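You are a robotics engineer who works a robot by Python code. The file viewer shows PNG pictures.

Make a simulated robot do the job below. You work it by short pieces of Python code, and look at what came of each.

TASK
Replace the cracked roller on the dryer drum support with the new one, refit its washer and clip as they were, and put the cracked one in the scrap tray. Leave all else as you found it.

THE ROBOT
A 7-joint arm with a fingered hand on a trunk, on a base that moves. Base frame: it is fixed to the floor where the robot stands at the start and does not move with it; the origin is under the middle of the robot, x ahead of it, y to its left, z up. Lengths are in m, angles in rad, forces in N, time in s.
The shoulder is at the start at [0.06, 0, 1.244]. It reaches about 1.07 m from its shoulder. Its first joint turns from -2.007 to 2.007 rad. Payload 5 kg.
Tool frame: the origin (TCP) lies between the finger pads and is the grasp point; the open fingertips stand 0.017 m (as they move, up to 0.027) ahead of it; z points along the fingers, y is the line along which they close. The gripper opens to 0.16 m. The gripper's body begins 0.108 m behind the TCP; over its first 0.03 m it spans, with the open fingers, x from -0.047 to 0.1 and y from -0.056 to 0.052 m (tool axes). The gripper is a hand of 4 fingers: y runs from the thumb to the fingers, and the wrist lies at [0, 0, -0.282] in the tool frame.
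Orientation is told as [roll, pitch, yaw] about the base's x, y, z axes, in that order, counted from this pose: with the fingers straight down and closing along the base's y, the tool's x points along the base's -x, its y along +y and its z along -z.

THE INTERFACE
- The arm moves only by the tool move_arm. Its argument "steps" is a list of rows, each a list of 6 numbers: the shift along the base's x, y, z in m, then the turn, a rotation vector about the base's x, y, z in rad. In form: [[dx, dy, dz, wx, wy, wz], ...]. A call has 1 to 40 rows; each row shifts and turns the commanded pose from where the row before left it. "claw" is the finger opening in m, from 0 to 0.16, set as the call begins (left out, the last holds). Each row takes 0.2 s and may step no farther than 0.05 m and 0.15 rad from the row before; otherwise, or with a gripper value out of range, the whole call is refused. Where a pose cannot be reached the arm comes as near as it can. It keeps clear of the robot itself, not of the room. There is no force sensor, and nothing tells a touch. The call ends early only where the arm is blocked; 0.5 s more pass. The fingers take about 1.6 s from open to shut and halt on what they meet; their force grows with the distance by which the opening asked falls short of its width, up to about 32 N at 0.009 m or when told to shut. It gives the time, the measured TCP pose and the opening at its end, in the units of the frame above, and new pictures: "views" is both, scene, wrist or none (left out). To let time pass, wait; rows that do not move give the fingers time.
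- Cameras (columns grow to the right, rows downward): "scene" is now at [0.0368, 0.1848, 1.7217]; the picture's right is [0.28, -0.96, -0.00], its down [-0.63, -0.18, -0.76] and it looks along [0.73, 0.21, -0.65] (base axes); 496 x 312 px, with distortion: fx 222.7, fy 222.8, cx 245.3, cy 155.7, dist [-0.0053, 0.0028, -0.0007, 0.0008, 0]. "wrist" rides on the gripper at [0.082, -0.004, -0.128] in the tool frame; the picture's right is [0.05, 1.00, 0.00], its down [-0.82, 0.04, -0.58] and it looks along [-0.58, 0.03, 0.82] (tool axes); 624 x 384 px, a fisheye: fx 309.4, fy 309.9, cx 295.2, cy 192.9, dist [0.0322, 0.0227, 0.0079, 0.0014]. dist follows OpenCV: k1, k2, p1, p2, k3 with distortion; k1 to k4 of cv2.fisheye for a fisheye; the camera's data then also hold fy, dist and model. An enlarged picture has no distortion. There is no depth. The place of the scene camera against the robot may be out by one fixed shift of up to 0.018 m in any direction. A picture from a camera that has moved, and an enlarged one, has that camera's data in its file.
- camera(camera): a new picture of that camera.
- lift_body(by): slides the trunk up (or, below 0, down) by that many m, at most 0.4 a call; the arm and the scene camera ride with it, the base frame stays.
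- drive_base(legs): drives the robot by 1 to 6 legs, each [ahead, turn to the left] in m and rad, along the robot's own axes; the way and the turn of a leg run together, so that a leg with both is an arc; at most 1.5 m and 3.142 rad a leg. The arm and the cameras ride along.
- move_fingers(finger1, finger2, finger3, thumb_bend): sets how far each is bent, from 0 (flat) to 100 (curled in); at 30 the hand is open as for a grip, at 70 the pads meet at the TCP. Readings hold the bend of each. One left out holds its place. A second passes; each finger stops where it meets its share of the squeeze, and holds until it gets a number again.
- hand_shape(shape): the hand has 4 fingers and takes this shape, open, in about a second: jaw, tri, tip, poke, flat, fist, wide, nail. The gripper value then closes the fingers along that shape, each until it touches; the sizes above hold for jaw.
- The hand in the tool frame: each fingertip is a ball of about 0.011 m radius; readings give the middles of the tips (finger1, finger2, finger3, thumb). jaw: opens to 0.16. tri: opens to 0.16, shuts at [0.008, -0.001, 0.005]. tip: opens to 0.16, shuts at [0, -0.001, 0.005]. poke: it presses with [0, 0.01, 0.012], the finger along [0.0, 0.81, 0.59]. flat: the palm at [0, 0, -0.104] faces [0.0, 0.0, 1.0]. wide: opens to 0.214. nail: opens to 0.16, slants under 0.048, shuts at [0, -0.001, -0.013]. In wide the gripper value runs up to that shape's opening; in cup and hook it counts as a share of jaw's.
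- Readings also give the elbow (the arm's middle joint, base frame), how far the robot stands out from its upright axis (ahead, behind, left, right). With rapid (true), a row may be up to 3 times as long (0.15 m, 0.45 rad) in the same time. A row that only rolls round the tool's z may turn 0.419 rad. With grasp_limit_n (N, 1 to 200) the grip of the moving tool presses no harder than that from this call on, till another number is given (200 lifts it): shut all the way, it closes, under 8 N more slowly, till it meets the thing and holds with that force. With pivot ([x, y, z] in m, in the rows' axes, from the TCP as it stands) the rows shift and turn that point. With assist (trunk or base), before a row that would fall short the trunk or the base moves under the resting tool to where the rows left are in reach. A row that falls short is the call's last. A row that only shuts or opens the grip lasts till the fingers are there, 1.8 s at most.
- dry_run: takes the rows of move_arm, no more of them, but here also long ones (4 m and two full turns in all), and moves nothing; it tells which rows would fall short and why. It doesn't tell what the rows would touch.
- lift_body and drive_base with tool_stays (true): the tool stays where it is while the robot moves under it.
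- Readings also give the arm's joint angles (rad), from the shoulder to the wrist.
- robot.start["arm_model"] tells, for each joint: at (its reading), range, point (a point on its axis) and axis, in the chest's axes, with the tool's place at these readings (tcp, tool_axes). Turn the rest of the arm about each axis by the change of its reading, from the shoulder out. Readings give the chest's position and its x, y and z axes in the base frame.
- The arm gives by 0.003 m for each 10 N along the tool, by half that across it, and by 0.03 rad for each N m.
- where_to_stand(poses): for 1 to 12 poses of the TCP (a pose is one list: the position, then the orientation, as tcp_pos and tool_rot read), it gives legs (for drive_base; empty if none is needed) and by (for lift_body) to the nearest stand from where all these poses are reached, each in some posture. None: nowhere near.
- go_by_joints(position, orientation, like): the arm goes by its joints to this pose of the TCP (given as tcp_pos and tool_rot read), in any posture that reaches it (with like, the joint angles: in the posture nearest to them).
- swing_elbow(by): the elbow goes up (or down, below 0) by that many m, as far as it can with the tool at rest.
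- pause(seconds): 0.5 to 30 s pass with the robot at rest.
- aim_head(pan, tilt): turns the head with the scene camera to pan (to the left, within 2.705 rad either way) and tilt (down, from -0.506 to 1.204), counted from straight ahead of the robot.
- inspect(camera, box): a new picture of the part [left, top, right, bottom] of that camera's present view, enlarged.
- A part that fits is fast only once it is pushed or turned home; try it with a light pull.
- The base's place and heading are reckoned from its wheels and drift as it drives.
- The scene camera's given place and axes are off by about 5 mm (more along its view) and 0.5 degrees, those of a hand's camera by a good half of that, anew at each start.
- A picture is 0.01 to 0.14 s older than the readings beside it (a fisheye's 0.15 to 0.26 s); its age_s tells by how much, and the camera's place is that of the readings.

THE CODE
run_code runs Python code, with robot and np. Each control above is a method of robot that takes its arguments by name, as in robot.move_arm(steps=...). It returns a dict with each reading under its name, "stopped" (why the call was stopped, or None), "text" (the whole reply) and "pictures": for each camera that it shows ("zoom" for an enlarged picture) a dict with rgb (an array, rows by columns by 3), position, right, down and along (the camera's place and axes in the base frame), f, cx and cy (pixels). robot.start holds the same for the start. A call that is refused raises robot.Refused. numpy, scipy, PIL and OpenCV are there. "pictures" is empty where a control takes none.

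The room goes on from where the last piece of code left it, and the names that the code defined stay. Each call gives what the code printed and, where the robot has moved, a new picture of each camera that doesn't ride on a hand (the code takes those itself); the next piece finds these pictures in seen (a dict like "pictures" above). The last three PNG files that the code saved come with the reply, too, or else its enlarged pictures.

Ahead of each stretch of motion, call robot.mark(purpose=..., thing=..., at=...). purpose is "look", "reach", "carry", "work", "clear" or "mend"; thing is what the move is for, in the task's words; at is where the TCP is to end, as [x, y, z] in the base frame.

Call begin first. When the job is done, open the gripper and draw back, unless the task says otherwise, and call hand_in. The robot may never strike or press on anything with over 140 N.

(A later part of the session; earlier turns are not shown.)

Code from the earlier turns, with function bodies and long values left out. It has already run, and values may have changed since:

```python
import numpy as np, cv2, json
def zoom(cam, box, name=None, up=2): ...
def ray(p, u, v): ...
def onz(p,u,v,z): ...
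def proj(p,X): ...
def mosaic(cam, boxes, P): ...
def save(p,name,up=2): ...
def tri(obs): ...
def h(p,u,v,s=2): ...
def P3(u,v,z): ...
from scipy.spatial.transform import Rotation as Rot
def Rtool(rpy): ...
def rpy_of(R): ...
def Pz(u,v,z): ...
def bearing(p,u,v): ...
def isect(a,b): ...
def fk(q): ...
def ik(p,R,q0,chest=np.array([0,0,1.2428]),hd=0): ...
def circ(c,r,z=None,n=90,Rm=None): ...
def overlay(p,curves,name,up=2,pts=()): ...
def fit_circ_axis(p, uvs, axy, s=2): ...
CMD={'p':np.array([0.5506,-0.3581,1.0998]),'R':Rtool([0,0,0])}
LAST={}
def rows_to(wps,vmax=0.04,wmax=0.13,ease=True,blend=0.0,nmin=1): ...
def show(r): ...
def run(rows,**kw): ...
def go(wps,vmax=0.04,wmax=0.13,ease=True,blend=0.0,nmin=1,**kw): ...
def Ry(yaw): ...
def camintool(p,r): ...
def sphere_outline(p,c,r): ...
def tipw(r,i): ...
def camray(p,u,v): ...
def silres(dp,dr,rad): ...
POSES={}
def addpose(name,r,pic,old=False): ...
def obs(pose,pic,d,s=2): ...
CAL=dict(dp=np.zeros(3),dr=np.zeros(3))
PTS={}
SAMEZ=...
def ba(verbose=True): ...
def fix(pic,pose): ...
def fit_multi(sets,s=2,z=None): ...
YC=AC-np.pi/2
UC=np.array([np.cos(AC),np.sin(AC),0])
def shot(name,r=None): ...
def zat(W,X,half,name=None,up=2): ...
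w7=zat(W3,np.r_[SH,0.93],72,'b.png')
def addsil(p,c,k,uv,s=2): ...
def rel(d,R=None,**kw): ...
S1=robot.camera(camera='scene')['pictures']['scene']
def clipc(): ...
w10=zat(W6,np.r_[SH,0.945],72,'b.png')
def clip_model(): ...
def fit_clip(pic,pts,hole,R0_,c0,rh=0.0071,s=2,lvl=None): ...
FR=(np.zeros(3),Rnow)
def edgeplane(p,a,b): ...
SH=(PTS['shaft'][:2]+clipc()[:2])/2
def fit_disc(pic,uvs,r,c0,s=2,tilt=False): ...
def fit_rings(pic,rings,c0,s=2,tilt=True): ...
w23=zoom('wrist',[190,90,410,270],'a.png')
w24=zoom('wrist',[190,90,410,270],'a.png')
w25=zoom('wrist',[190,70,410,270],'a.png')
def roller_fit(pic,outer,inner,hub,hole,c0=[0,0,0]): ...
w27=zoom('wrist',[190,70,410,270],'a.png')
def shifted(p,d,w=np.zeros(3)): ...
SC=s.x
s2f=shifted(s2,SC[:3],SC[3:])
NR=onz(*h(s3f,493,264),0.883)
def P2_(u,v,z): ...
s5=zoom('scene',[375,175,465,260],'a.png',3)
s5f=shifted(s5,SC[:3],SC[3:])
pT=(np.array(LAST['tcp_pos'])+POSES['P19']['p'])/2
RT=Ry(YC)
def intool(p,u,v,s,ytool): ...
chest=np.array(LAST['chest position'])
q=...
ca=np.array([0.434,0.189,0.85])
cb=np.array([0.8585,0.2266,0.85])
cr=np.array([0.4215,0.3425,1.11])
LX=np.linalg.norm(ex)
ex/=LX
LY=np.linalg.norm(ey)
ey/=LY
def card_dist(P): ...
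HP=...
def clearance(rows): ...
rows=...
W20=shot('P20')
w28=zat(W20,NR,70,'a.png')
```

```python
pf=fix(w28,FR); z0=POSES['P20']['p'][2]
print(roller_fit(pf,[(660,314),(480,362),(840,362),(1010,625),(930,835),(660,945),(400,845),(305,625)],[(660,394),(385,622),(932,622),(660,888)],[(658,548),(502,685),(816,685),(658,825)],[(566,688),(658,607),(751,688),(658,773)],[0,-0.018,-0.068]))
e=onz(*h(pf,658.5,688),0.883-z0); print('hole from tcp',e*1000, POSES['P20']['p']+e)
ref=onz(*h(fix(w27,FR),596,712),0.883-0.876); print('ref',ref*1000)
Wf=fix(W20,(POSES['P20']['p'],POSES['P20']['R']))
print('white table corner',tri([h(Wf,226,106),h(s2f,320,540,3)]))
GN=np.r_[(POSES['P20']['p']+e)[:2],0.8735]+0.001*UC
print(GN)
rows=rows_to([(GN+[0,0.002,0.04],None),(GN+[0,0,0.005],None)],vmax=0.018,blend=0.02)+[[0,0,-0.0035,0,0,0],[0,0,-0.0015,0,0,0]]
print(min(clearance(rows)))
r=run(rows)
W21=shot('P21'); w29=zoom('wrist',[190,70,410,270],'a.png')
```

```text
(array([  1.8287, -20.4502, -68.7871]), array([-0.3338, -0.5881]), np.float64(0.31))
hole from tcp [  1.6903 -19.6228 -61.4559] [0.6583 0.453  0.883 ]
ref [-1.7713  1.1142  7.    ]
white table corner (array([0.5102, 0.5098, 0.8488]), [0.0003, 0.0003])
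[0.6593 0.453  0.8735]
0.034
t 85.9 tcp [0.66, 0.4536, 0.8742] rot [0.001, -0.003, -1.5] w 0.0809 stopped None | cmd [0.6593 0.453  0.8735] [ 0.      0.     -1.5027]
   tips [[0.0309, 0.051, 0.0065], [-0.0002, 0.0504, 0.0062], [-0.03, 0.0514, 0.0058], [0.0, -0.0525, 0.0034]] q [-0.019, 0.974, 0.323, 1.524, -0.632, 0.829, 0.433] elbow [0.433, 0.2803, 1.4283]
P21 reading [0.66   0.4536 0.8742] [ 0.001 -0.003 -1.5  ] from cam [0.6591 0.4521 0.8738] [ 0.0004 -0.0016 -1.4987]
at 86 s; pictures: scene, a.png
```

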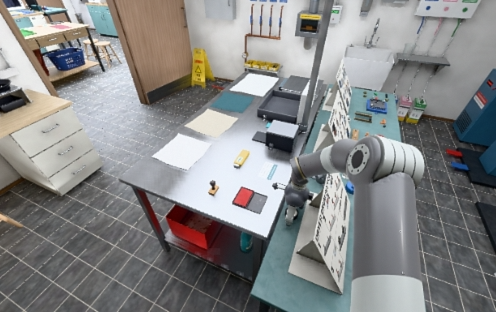

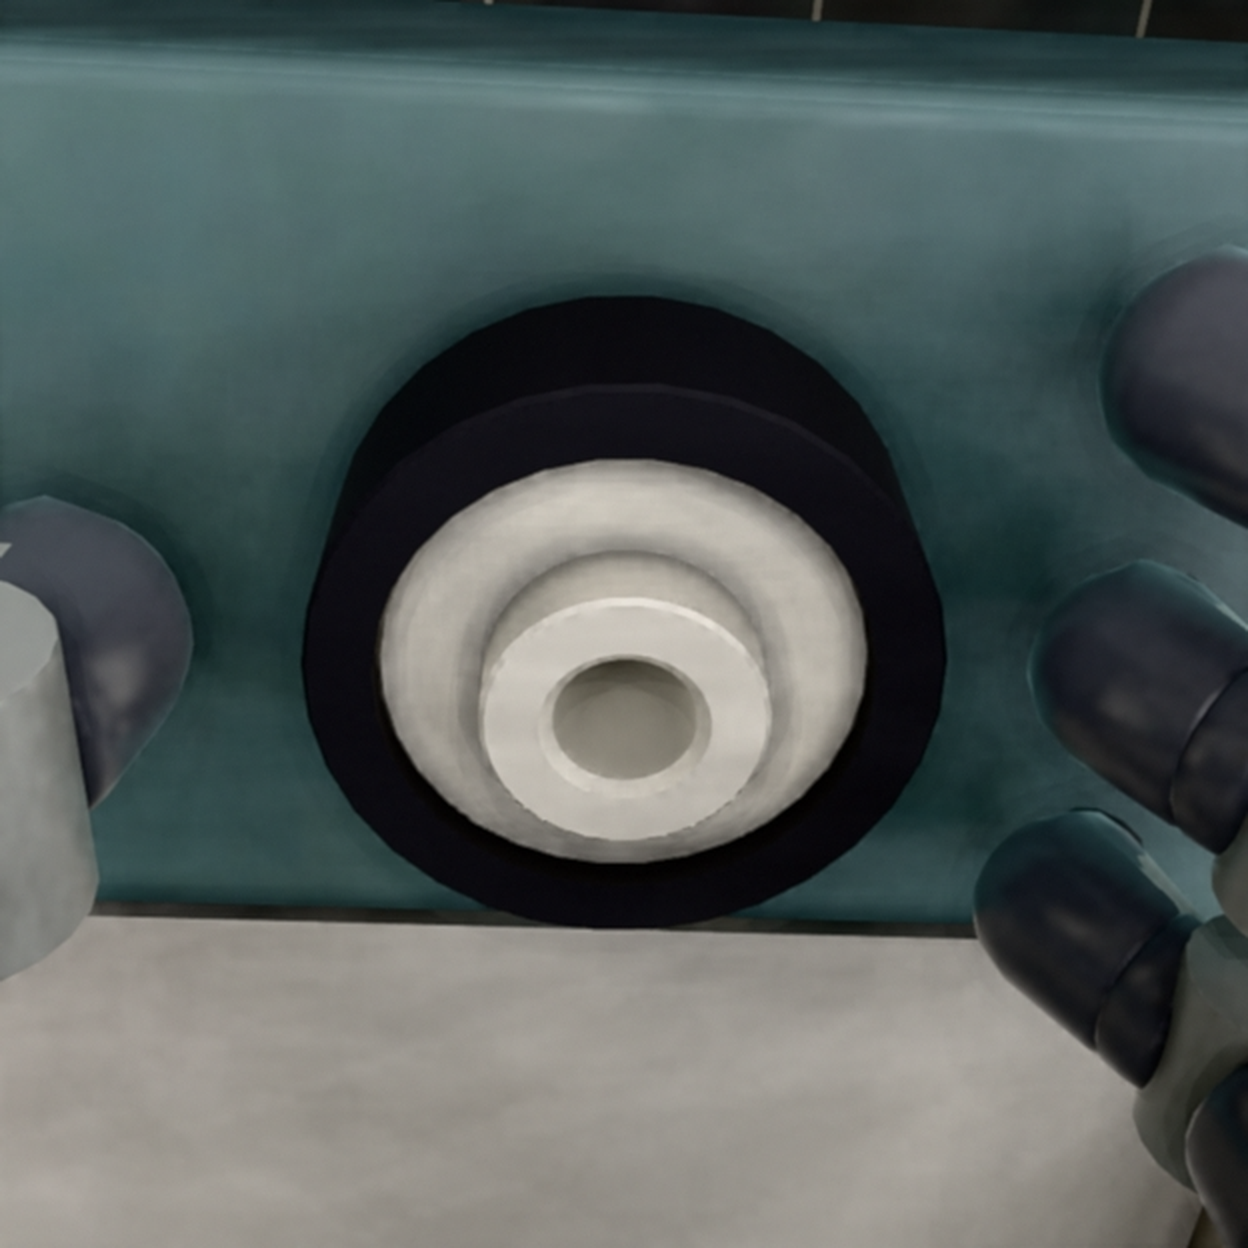

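```python
r=run([[0]*6],claw=0.0,grasp_limit_n=15)
r=run([[0]*6]*4)
W22=shot('P22'); w30=zoom('wrist',[190,70,410,270],'a.png')
```

```text
t 87.6 tcp [0.6601, 0.4536, 0.8746] rot [0.001, -0.003, -1.5] w 0.0516 stopped None | cmd [0.6593 0.453  0.8735] [ 0.      0.     -1.5027]
   tips [[0.0301, 0.0295, 0.0062], [0.0, 0.039, 0.0064], [-0.0302, 0.0306, 0.0059], [-0.0004, -0.0411, 0.0045]] q [-0.017, 0.972, 0.323, 1.524, -0.632, 0.827, 0.433] elbow [0.433, 0.2786, 1.4312]
t 88.9 tcp [0.6597, 0.4536, 0.8745] rot [0.001, -0.003, -1.5] w 0.0433 stopped None | cmd [0.6593 0.453  0.8735] [ 0.      0.     -1.5027]
   tips [[0.0305, 0.0233, 0.006], [0.0004, 0.038, 0.0062], [-0.0307, 0.0202, 0.0056], [0.0005, -0.0393, 0.0044]] q [-0.019, 0.972, 0.323, 1.525, -0.632, 0.827, 0.433] elbow [0.433, 0.2786, 1.4312]
P22 reading [0.6597 0.4536 0.8745] [ 0.001 -0.003 -1.5  ] from cam [0.6587 0.4521 0.874 ] [ 0.001  -0.0013 -1.4984]
at 89 s; pictures: scene, a.png
```

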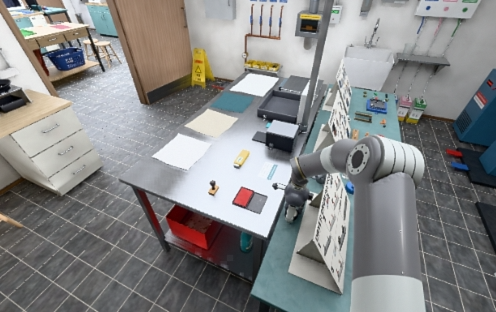

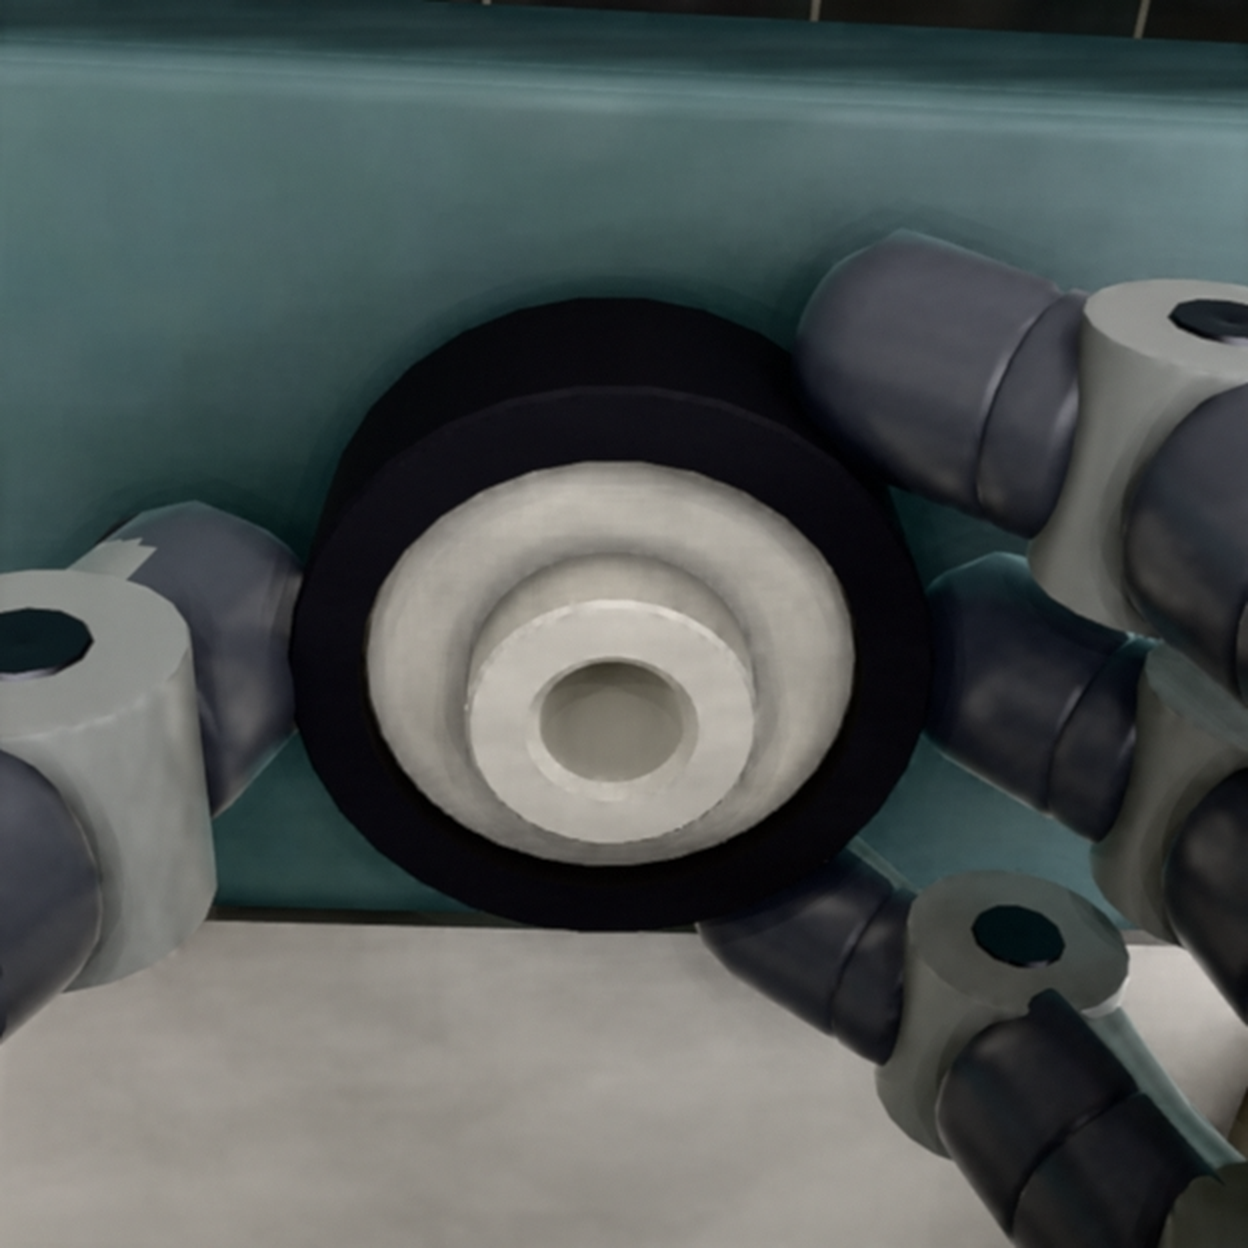

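```python
AB=np.r_[SH+[0.0006,-0.0008],0.979]
robot.mark(purpose='carry',thing='new roller, onto the bare shaft',at=[AB[0],AB[1],0.917])
rows=[[0,0,0.006,0,0,0]]
CMD['p']+=[0,0,0.006]
rows+=rows_to([([0.659,0.478,0.94],None),([0.658,0.485,1.19],None),([0.64,0.22,1.19],None),(AB+[0,0,0.06],None),(AB+[0,0,0.004],None)],vmax=0.042,blend=0.055)+[[0,0,-0.004,0,0,0],[0]*6]
CMD['p']-=[0,0,0.006]
print(len(rows),min(clearance(rows)),robot.dry_run(steps=rows)['text'])
assert min(clearance(rows))>0.03
r=run(rows)
W23=shot('P23'); save(W23,'b.png'); w31=zoom('wrist',[190,70,410,270],'a.png')
s6=zat(S1,np.r_[SH,0.94],17,'c.png')
```

```text
24 0.034 every row is in reach
fingertips at the last pose, as now bent (base frame): [[0.649, 0.143, 0.973], [0.665, 0.114, 0.973], [0.649, 0.083, 0.973], [0.588, 0.109, 0.975]]
t 93.9 tcp [0.6298, 0.1112, 0.9776] rot [0.001, -0.001, -1.5] w 0.0435 stopped None | cmd [0.6272 0.1119 0.979 ] [ 0.      0.     -1.5027]
   tips [[0.0305, 0.0233, 0.006], [0.0, 0.0369, 0.0063], [-0.0298, 0.0195, 0.0061], [0.0005, -0.0393, 0.0044]] q [0.557, 0.62, 0.258, 1.855, -0.447, 0.808, -0.25] elbow [0.3456, 0.1146, 1.5358]
P23 reading [0.6298 0.1112 0.9776] [ 0.001 -0.001 -1.5  ] from cam [0.629  0.1111 0.977 ] [ 0.0013 -0.0011 -1.4988]
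at 94 s; pictures: scene, b.png, a.png, c.png
```

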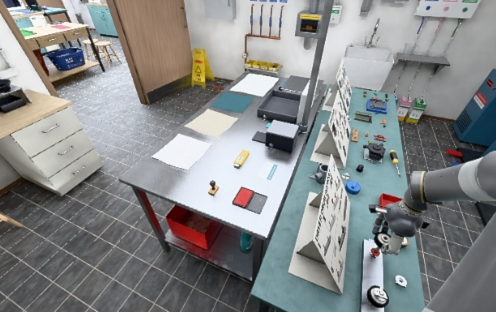

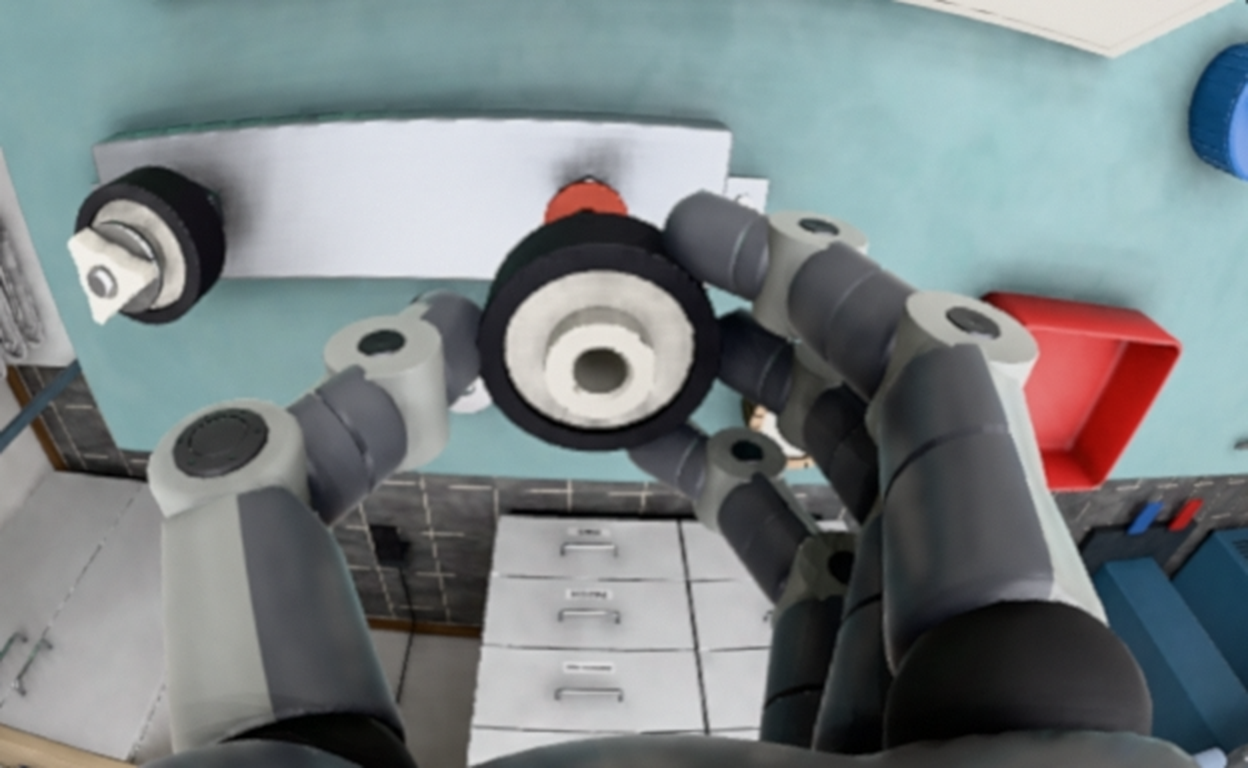

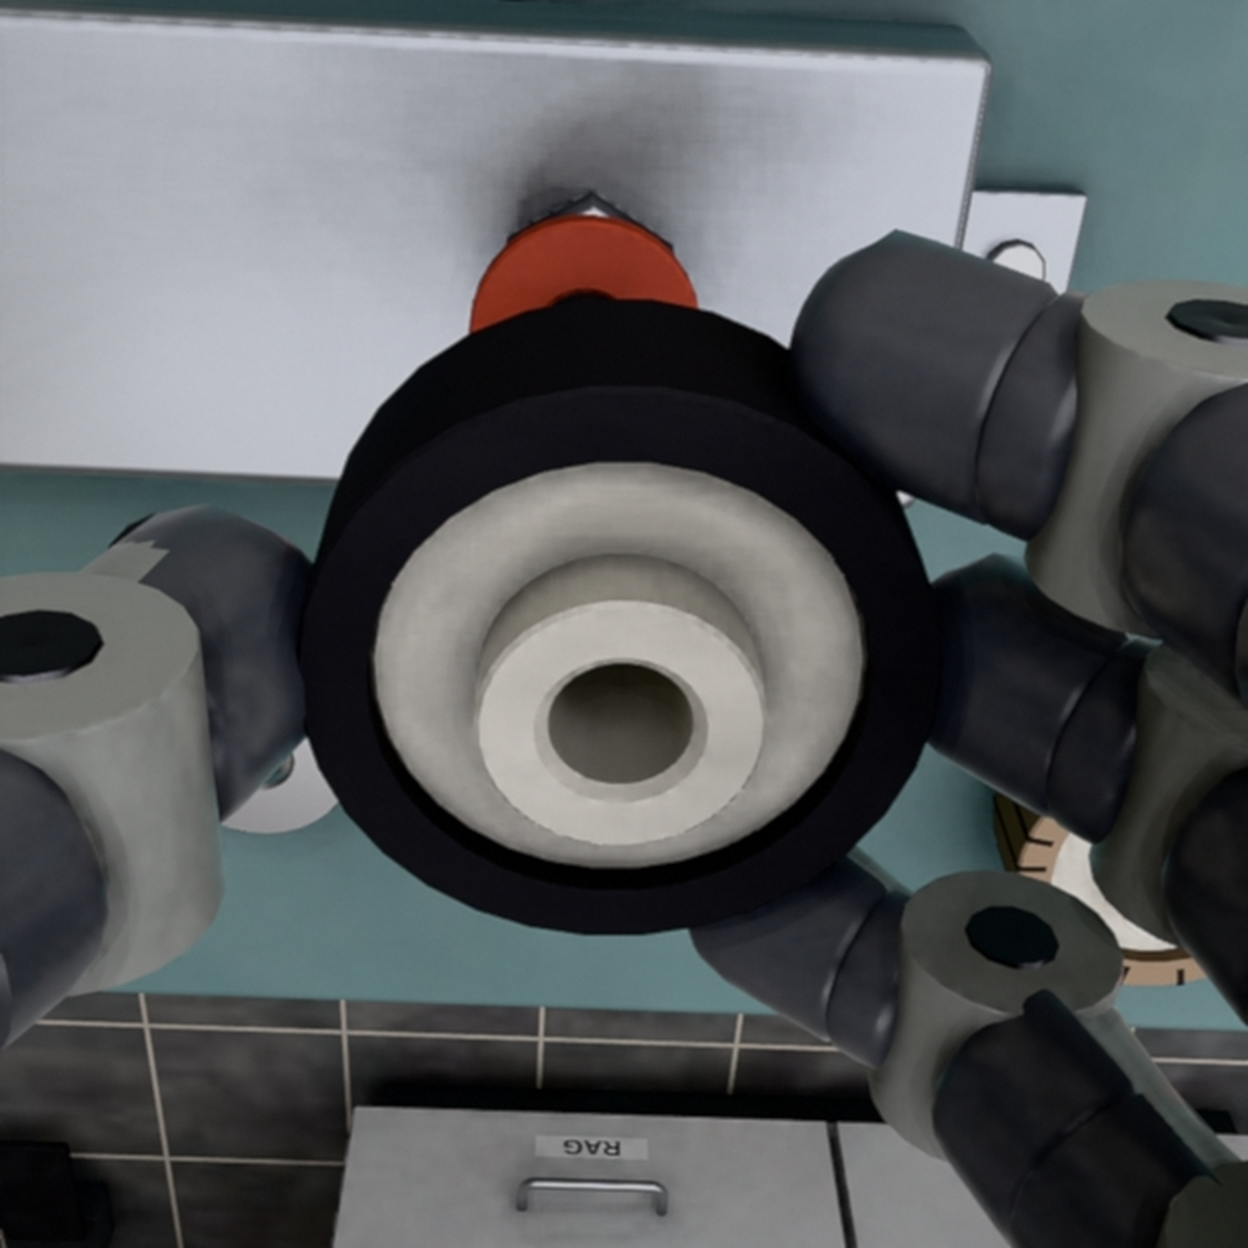

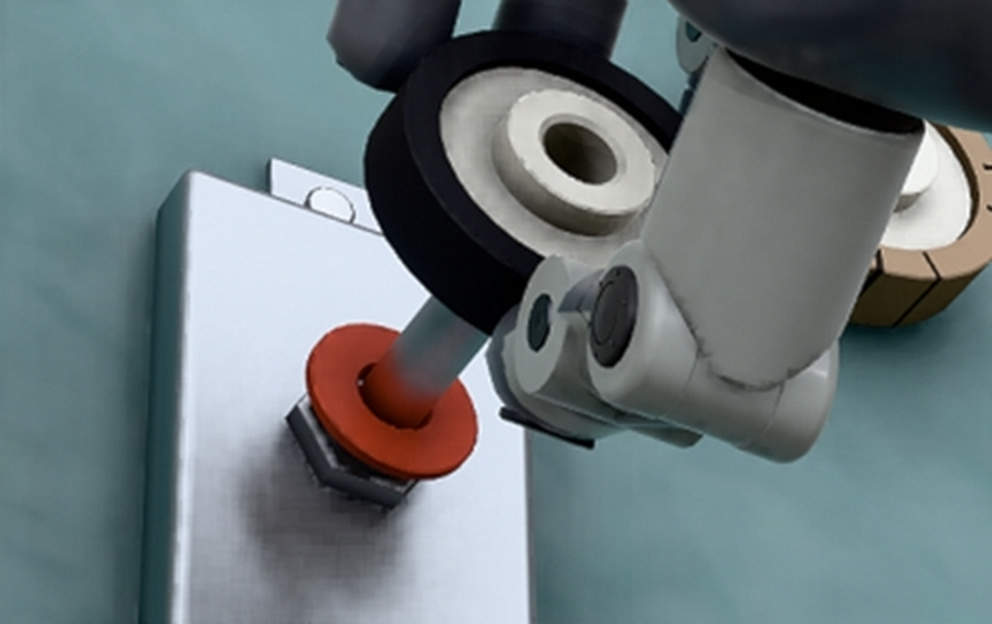

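```python
w32=zoom('wrist',[25,55,125,170],'a.png')
w33=zoom('wrist',[335,45,400,110],'b.png')
w34=zoom('wrist',[255,145,345,225],'c.png')
```

```text
at 94 s; pictures: a.png, b.png, c.png
```

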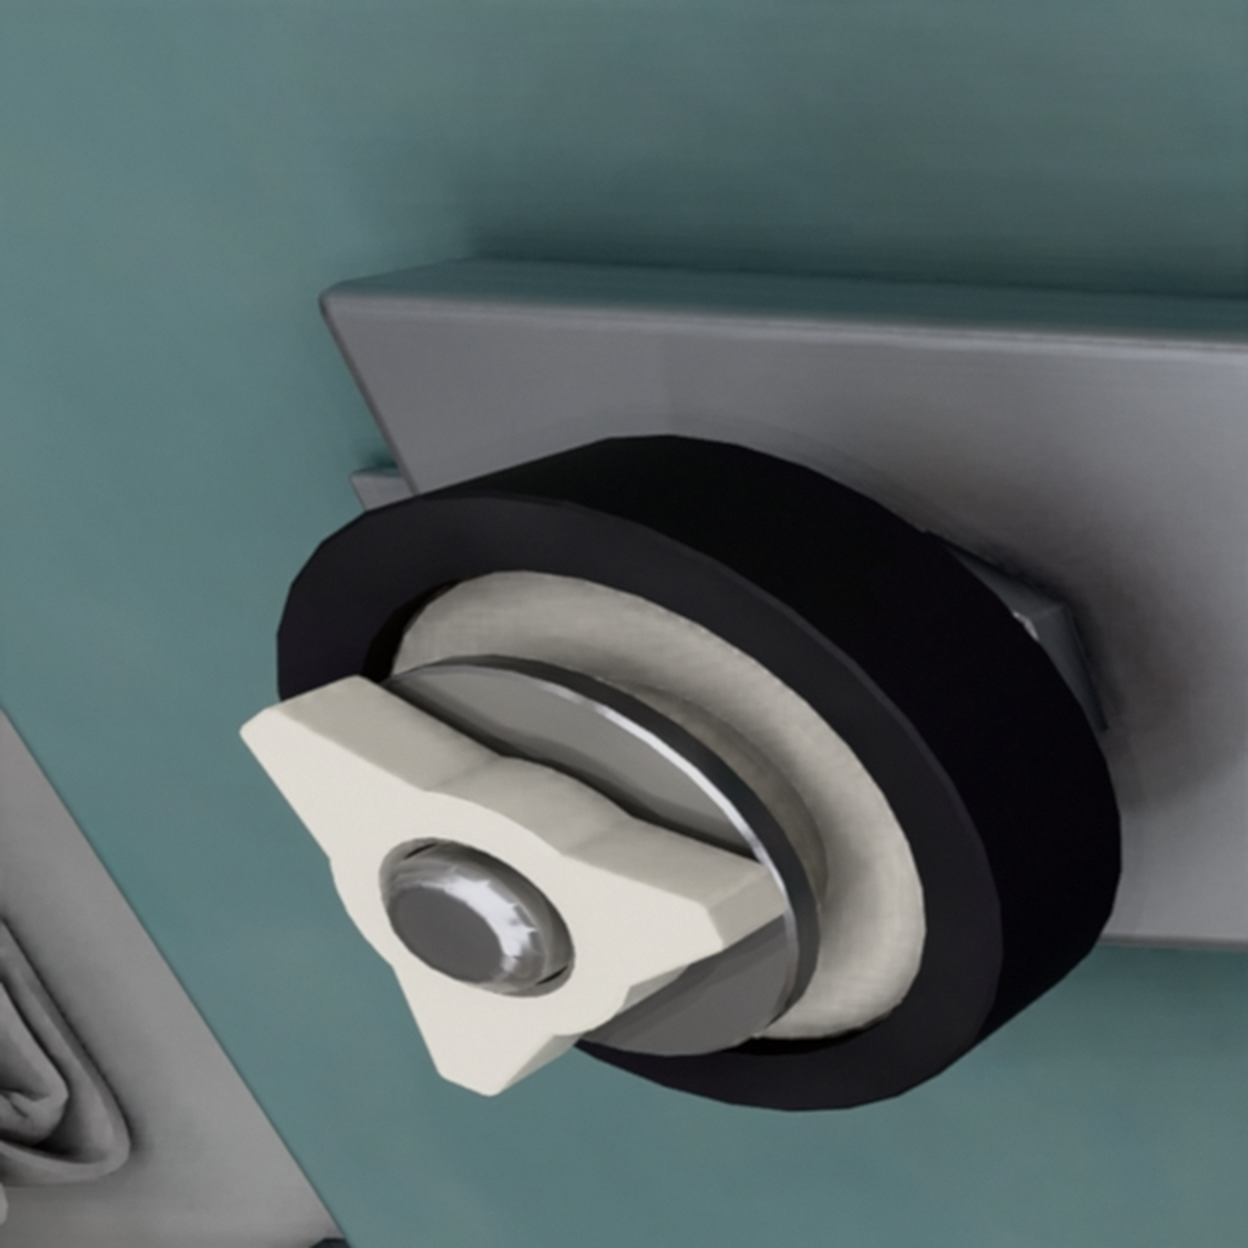

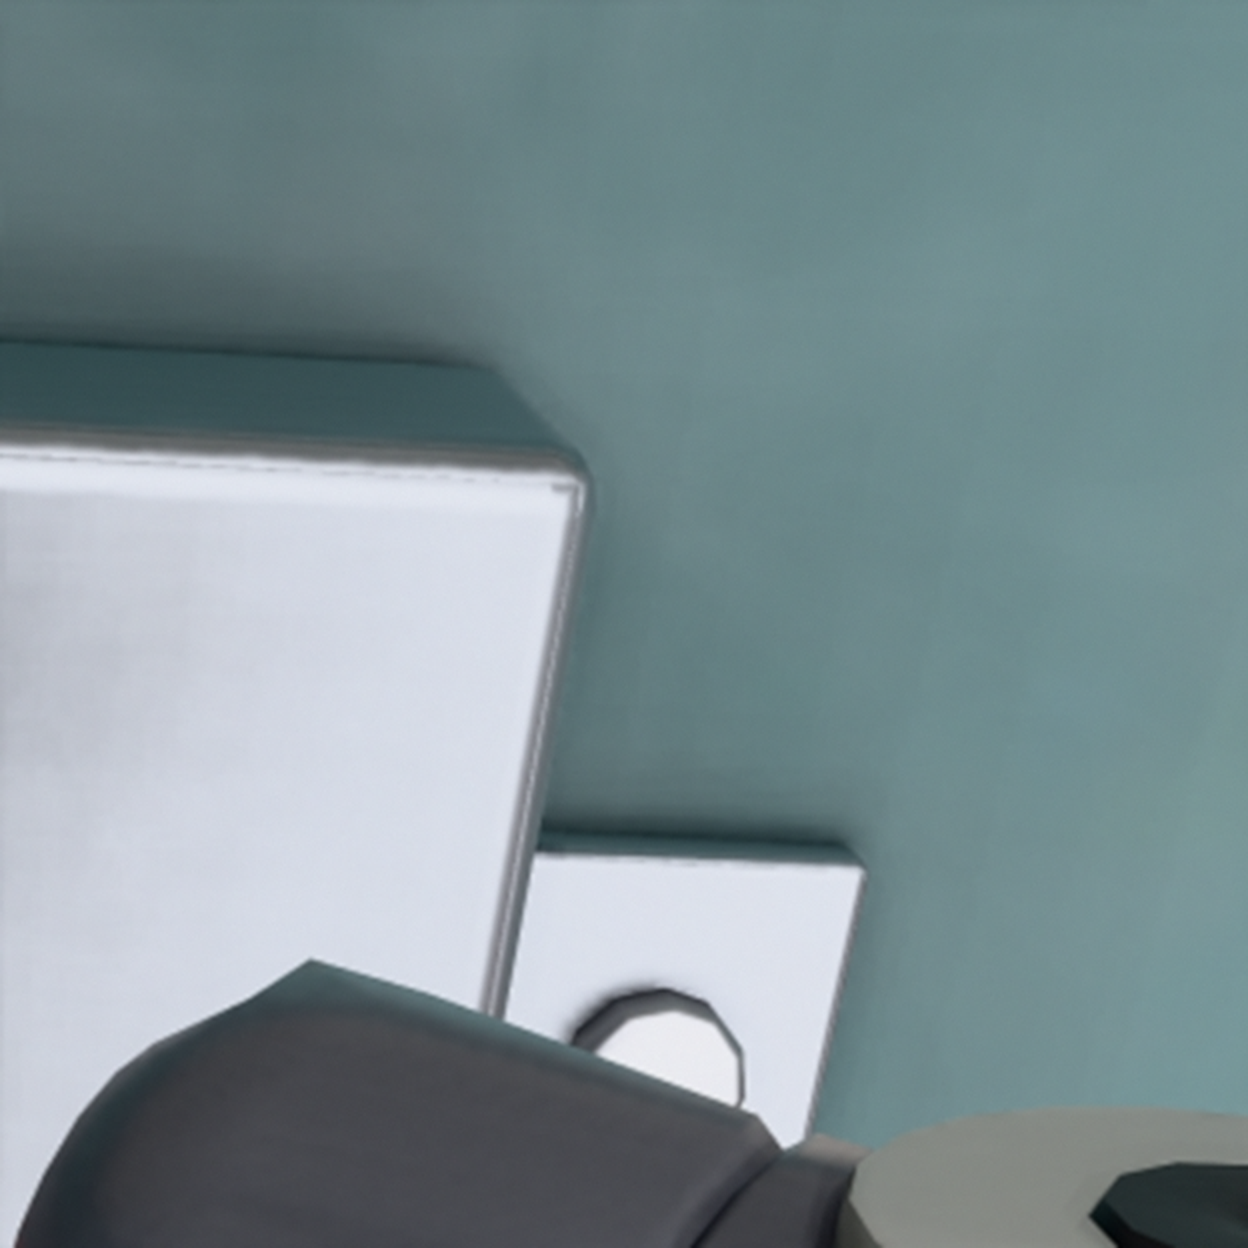

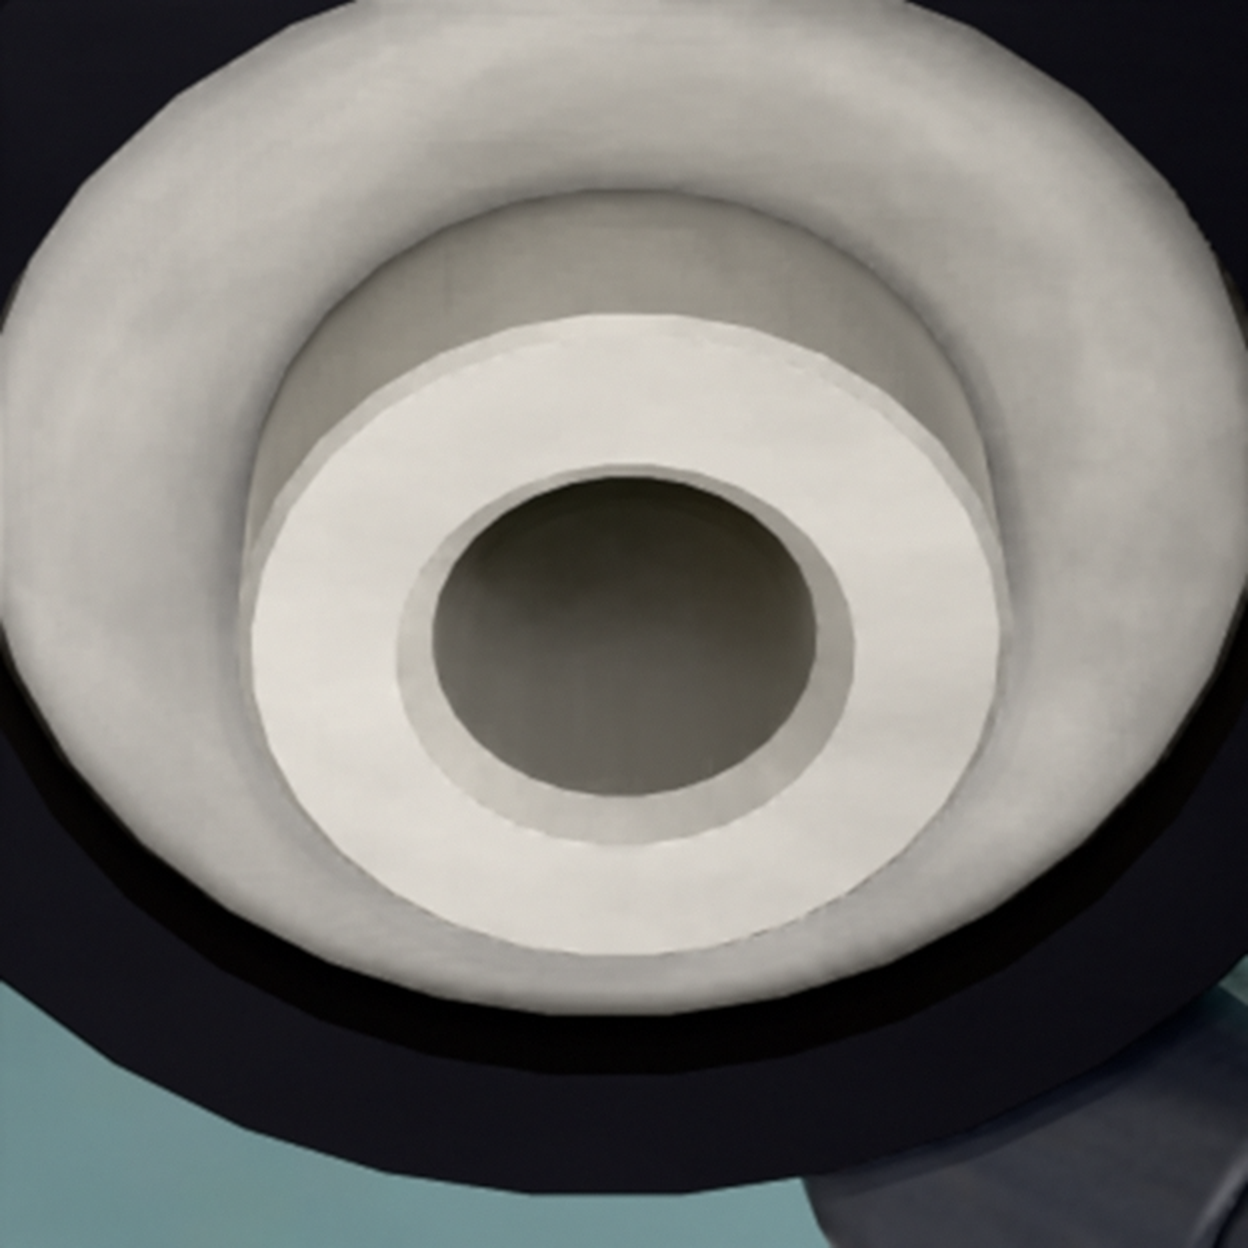

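```python
keep={'P0','P1','P2','P3','P4','P6','P7','P9','P15','P16','P17','P23'}
ALLP=dict(POSES)
for n in list(POSES):
    if n not in keep: POSES.pop(n)
obs('P15',w23,{'shaft':(609,752),'plate_fl':(1122,108),'plate_fr':(1004,631)})
obs('P16',w24,{'shaft':(603,777),'plate_fl':(1121,120)})
obs('P17',w25,{'plate_fl':(994,71),'ftab1':(1092,203)})
obs('P23',w33,{'plate_fl':(581,478),'ftab1':(864,871)})
obs('P23',w32,{'gshaft':(447,932),'plate_nl':(323,301),'tab_nl':(351,478)})
obs('P3',w7,{'plate_fr':(1168,714)})
obs('P6',w10,{'plate_fr':(1196,628)})
SAMEZ.append(['plate_fl','plate_fr','plate_nl']); SAMEZ.append(['tab_nl','ftab1'])
ba(False)
for n in ('P15','P16','P17','P23'): print(n,CAL['ps'][n][0],rpy_of(CAL['ps'][n][1]))
for k in ('shaft','gshaft','plate_fl','plate_fr','plate_nl','ftab1','tab_nl','crack1in'): print(k,PTS[k])
ZR=PTS['crack1in'][2]
def ringz(pic,uv,z): 
    x,e=fit_multi([(pic,uv)],z=z); return (x[[0,1,3]]*1000).round(2),e
o15=[(600,294),(430,335),(770,332),(923,570),(850,730),(610,846),(380,770),(284,590)]
o16=[(605,312),(435,353),(775,350),(933,590),(858,752),(612,867),(382,792),(282,610)]
print('P15 tyre',ringz(fix(w23,'P15'),o15,ZR)); print('P16 tyre',ringz(fix(w24,'P16'),o16,ZR))
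o23=[(620,386),(450,425),(790,425),(941,660),(866,835),(620,935),(400,865),(300,655)]
for dz in (0.001,0.002,0.003):
    z=CAL['ps']['P23'][0][2]+dz
    print(dz,'P23 tyre',ringz(fix(w31,'P23'),o23,z),'inner',ringz(fix(w31,'P23'),[(620,462),(368,665),(869,668),(620,889)],z),'hole',ringz(fix(w34,'P23'),[(396,650),(626,463),(856,655),(626,845),(465,515),(790,520),(465,790),(787,793)],z+0.0063))
print('P15 inner',ringz(fix(w23,'P15'),[(605,372),(354,570),(853,575),(470,745)],ZR))
```

```text
cam dp [-1.5938 -1.5368  0.6851] dr [1.364  6.9275 4.912 ] sd [0.388  0.4319 0.5899 1.2339 2.0284 1.999 ] T [-0.0077  0.0026  0.0069] cost 81.08925239117991 527
P15 [0.6275 0.1114 0.92  ] [-0.0025  0.0008 -1.4993]
P16 [0.6279 0.1123 0.9178] [-0.0011  0.0003 -1.4996]
P17 [0.6286 0.1126 0.9778] [-0.0017  0.0004 -1.4995]
P23 [0.6293 0.1118 0.9771] [ 0.0009  0.0003 -1.5002]
shaft [0.6268 0.1127 0.9421]
gshaft [0.4553 0.1004 0.9421]
plate_fl [0.6779 0.1504 0.8684]
plate_fr [0.6827 0.0839 0.8684]
plate_nl [0.3999 0.131  0.8684]
ftab1 [0.7025 0.1301 0.8509]
tab_nl [0.3782 0.1074 0.8509]
crack1in [0.6364 0.0889 0.9195]
P15 tyre (array([625.96, 113.36,  29.34]), 0.00069)
P16 tyre (array([626.87, 113.39,  29.52]), 0.00061)
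0.001 P23 tyre (array([629.91, 111.53,  30.07]), 0.00031) inner (array([629.88, 111.17,  23.51]), 7e-05) hole (array([630.08, 111.15,   7.94]), 0.0001)
0.002 P23 tyre (array([629.82, 112.16,  29.84]), 0.00031) inner (array([629.78, 111.8 ,  23.33]), 7e-05) hole (array([629.98, 111.81,   7.87]), 0.0001)
0.003 P23 tyre (array([629.73, 112.79,  29.6 ]), 0.00031) inner (array([629.69, 112.43,  23.14]), 6e-05) hole (array([629.88, 112.47,   7.8 ]), 0.0001)
P15 inner (array([626.4 , 113.98,  22.37]), 0.00071)
at 94 s; pictures: none, as the robot has not moved
```

```python
r=run([[-0.0024,0.0002,-0.002,0,0,0],[0,0,-0.003,0,0,0],[0,0,-0.003,0,0,0],[0,0,-0.003,0,0,0],[0,0,-0.003,0,0,0],[0,0,-0.003,0,0,0],[0,0,-0.002,0,0,0]])
W24=robot.camera(camera='wrist')['pictures']['wrist']; w35=zoom('wrist',[190,70,410,270],'a.png')
s6=zat(S1,np.r_[SH,0.93],17,'c.png')
```

```text
t 95.5 tcp [0.6265, 0.1121, 0.9609] rot [0.003, -0.001, -1.5] w 0.0428 stopped None | cmd [0.6248 0.1121 0.96  ] [ 0.      0.     -1.5027]
   tips [[0.0303, 0.0224, 0.0062], [0.0, 0.0369, 0.0063], [-0.0298, 0.0195, 0.0061], [0.0005, -0.0393, 0.0044]] q [0.552, 0.644, 0.25, 1.869, -0.443, 0.761, -0.23] elbow [0.3494, 0.1121, 1.5289]
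at 96 s; pictures: scene, a.png, c.png
```

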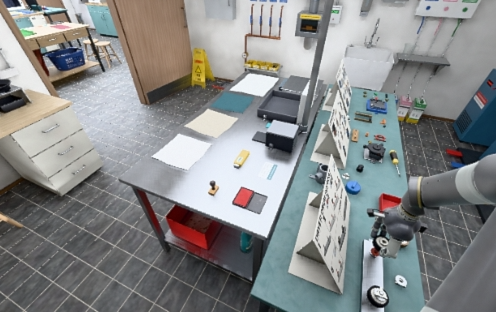

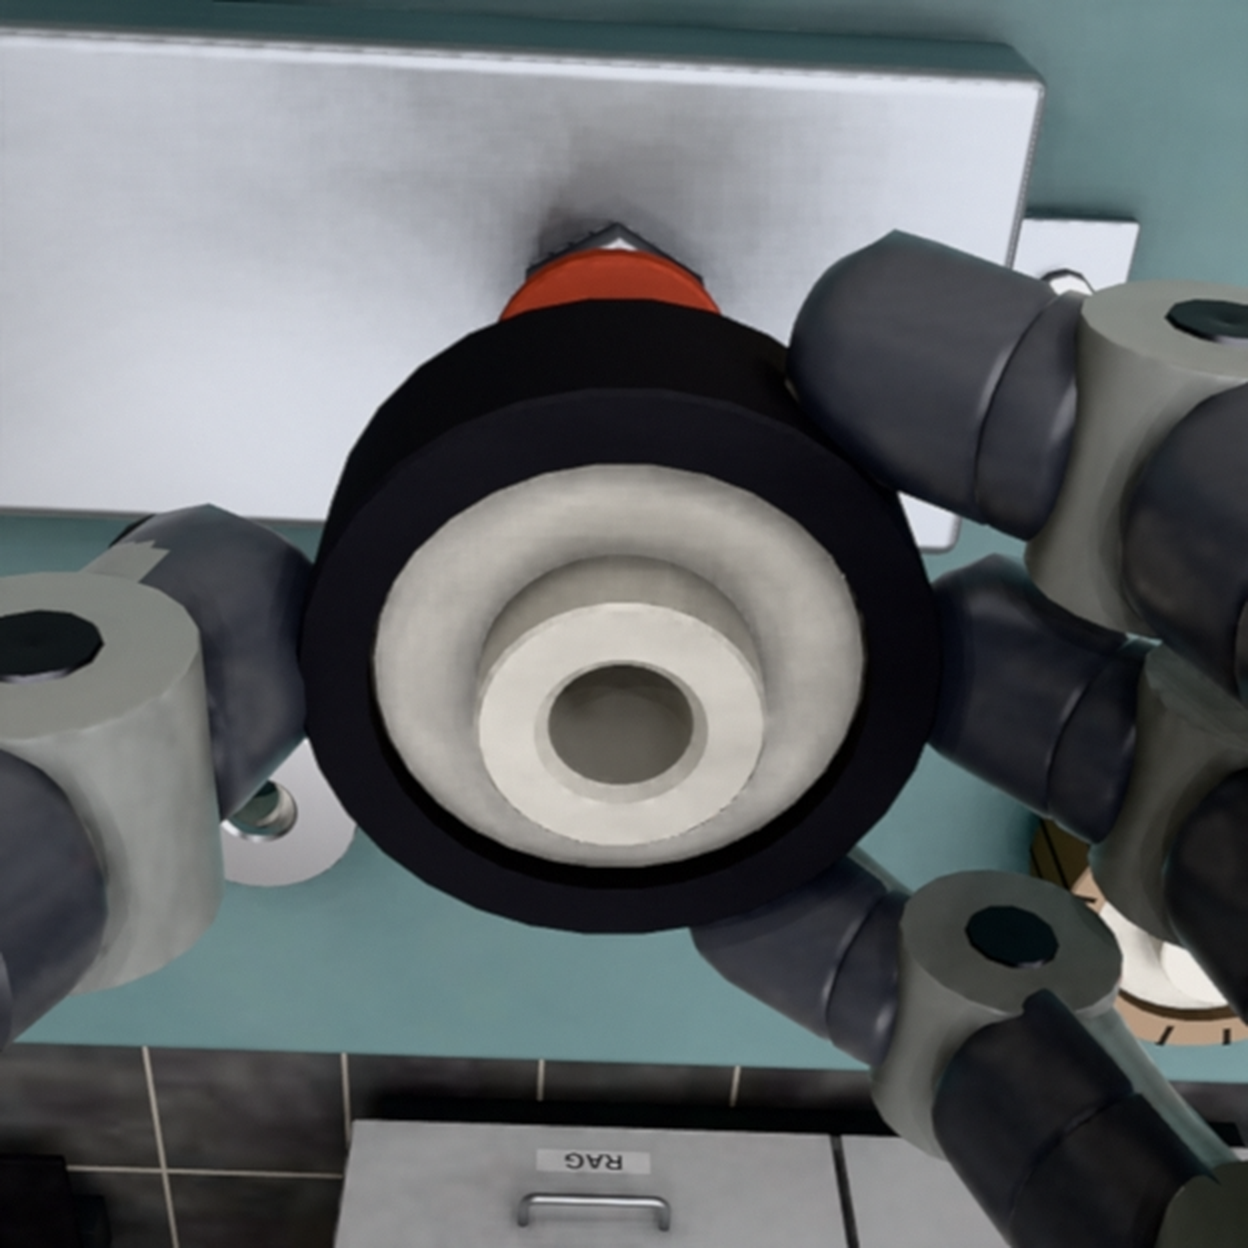

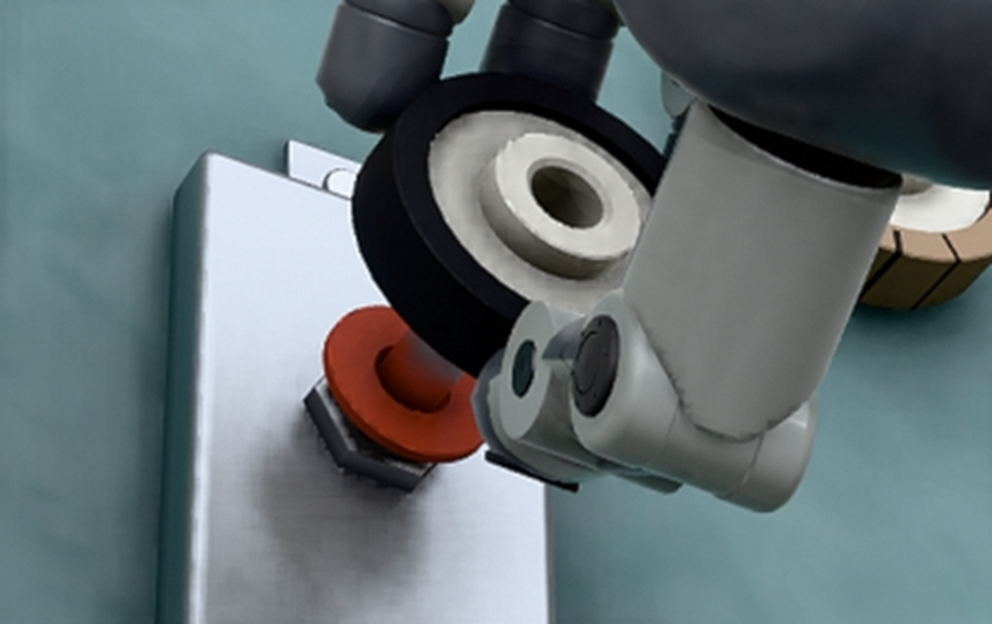

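```python
r=run([[0.0003,0,-z,0,0,0] if i==0 else [0,0,-z,0,0,0] for i,z in enumerate((0.005,0.008,0.009,0.008,0.006,0.004,0.003,0.002))]+[[0]*6])
w36=zoom('wrist',[190,90,410,270],'a.png')
```

```text
t 97.4 tcp [0.6243, 0.113, 0.9168] rot [0.008, -0.005, -1.5] w 0.0428 stopped None | cmd [0.6251 0.1121 0.915 ] [ 0.      0.     -1.5027]
   tips [[0.0303, 0.0224, 0.0062], [0.0, 0.0369, 0.0063], [-0.0298, 0.0195, 0.0061], [0.0005, -0.0393, 0.0044]] q [0.527, 0.726, 0.22, 1.866, -0.443, 0.663, -0.178] elbow [0.3763, 0.11, 1.5089]
at 97 s; pictures: scene, a.png
```

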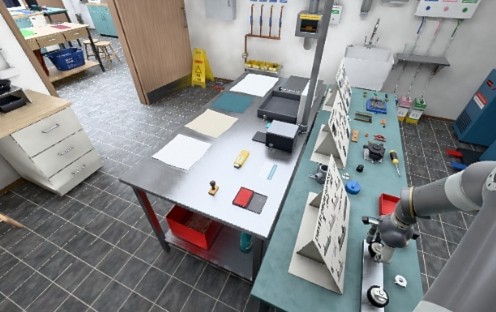

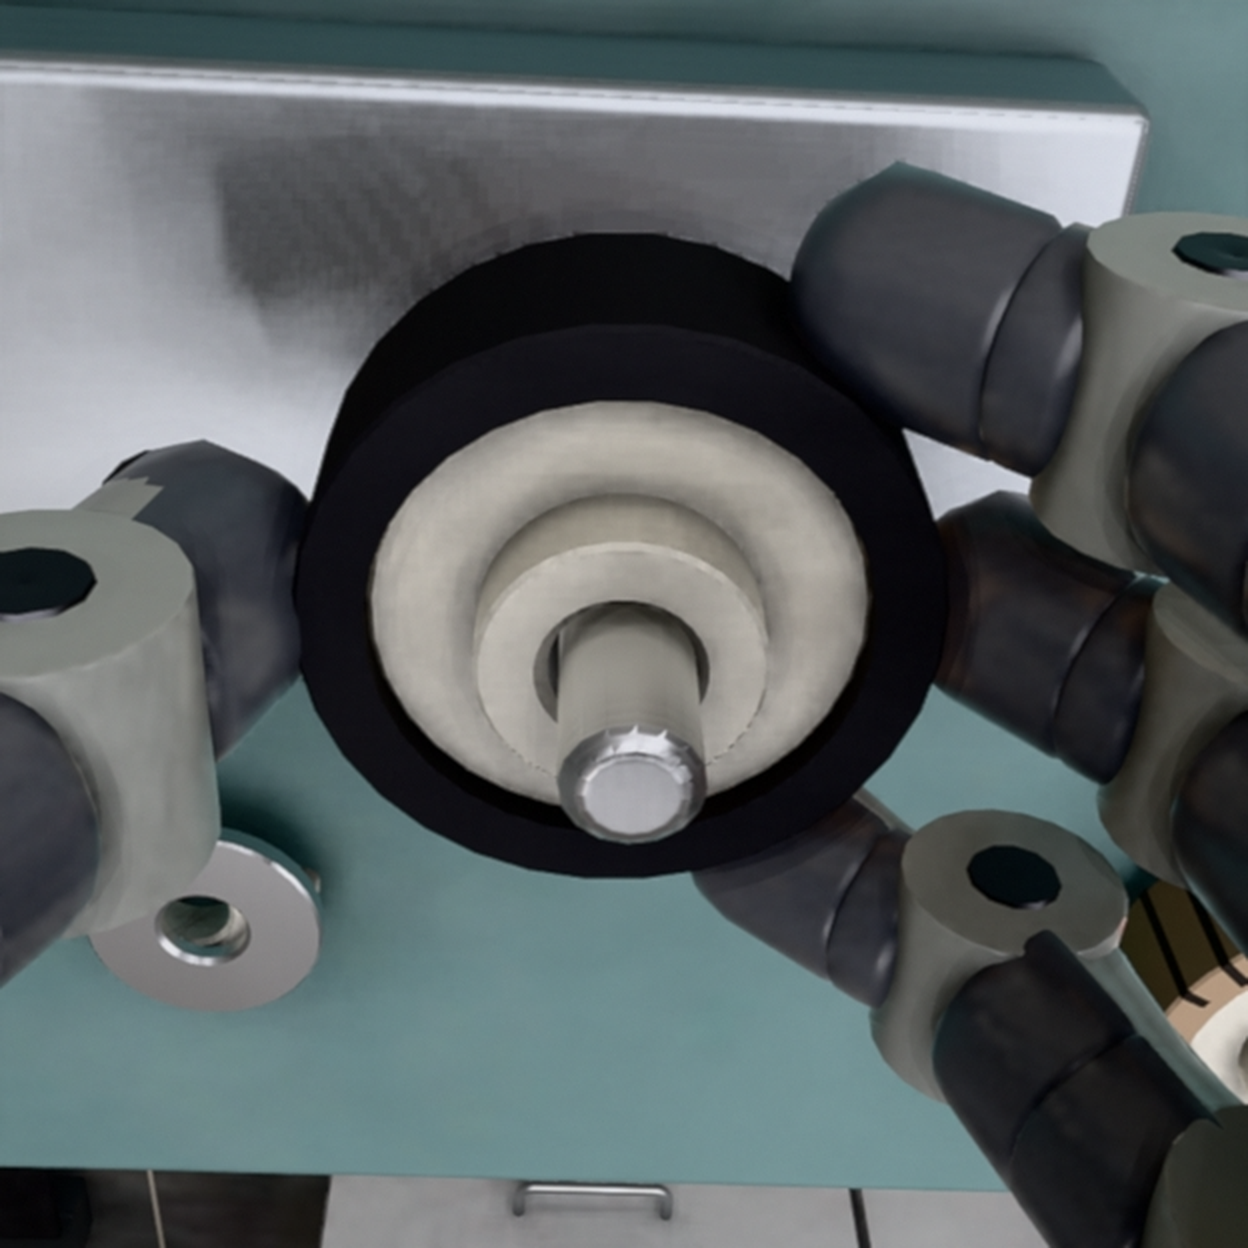

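```python
robot.mark(purpose='clear',thing='new roller',at=[0.6255,0.112,0.972])
r=run([[0.0005,0,0.001,0,0,0],[0]*6,[0]*6]+[[0,0,z,0,0,0] for z in (0.008,0.018,0.02,0.011)],claw=0.084)
w37=zoom('wrist',[220,70,380,220],'c.png')
GW2=np.array([0.5772,0.0140,0.8572])
robot.mark(purpose='reach',thing='washer',at=GW2.tolist())
show(robot.hand_shape(shape='nail'))
rows=rows_to([([GW2[0],GW2[1],0.975],None),(GW2+[0,0,0.016],None)],vmax=0.025,blend=0.04)
r=run(rows+[[0]*6],claw=0.046)
W25=robot.camera(camera='wrist')['pictures']['wrist']; save(W25,'b.png'); w38=zoom('wrist',[220,100,380,240],'a.png')
```

```text
t 99.2 tcp [0.6249, 0.1117, 0.9736] rot [0.003, -0.001, -1.5] w 0.0851 stopped None | cmd [0.6256 0.1121 0.973 ] [ 0.      0.     -1.5027]
   tips [[0.0299, 0.0523, 0.006], [-0.0002, 0.0527, 0.006], [-0.03, 0.0531, 0.0062], [-0.0001, -0.0541, 0.0042]] q [0.55, 0.618, 0.248, 1.869, -0.435, 0.789, -0.25] elbow [0.3471, 0.1159, 1.536]
t 100.1 tcp [0.6258, 0.112, 0.9725] rot [0.003, -0.001, -1.5] w 0.1597 stopped None | cmd [0.6256 0.1121 0.973 ] [ 0.      0.     -1.5027]
   tips [[0.0305, 0.1175, -0.0092], [0.0, 0.0897, 0.007], [-0.0301, 0.1213, -0.0126], [0.0004, -0.0922, 0.005]] q [0.55, 0.62, 0.248, 1.868, -0.435, 0.789, -0.25] elbow [0.3471, 0.1159, 1.536]
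t 102.8 tcp [0.5752, 0.0148, 0.8742] rot [0.002, -0.001, -1.5] w 0.0471 stopped None | cmd [0.5772 0.014  0.8732] [ 0.      0.     -1.5027]
   tips [[0.0297, 0.1226, -0.012], [0.0001, 0.032, -0.0124], [-0.0303, 0.1238, -0.0142], [0.0, -0.0365, -0.013]] q [0.716, 0.784, 0.19, 1.92, -0.44, 0.536, -0.321] elbow [0.3676, 0.0474, 1.4896]
at 103 s; pictures: scene, c.png, b.png, a.png
```

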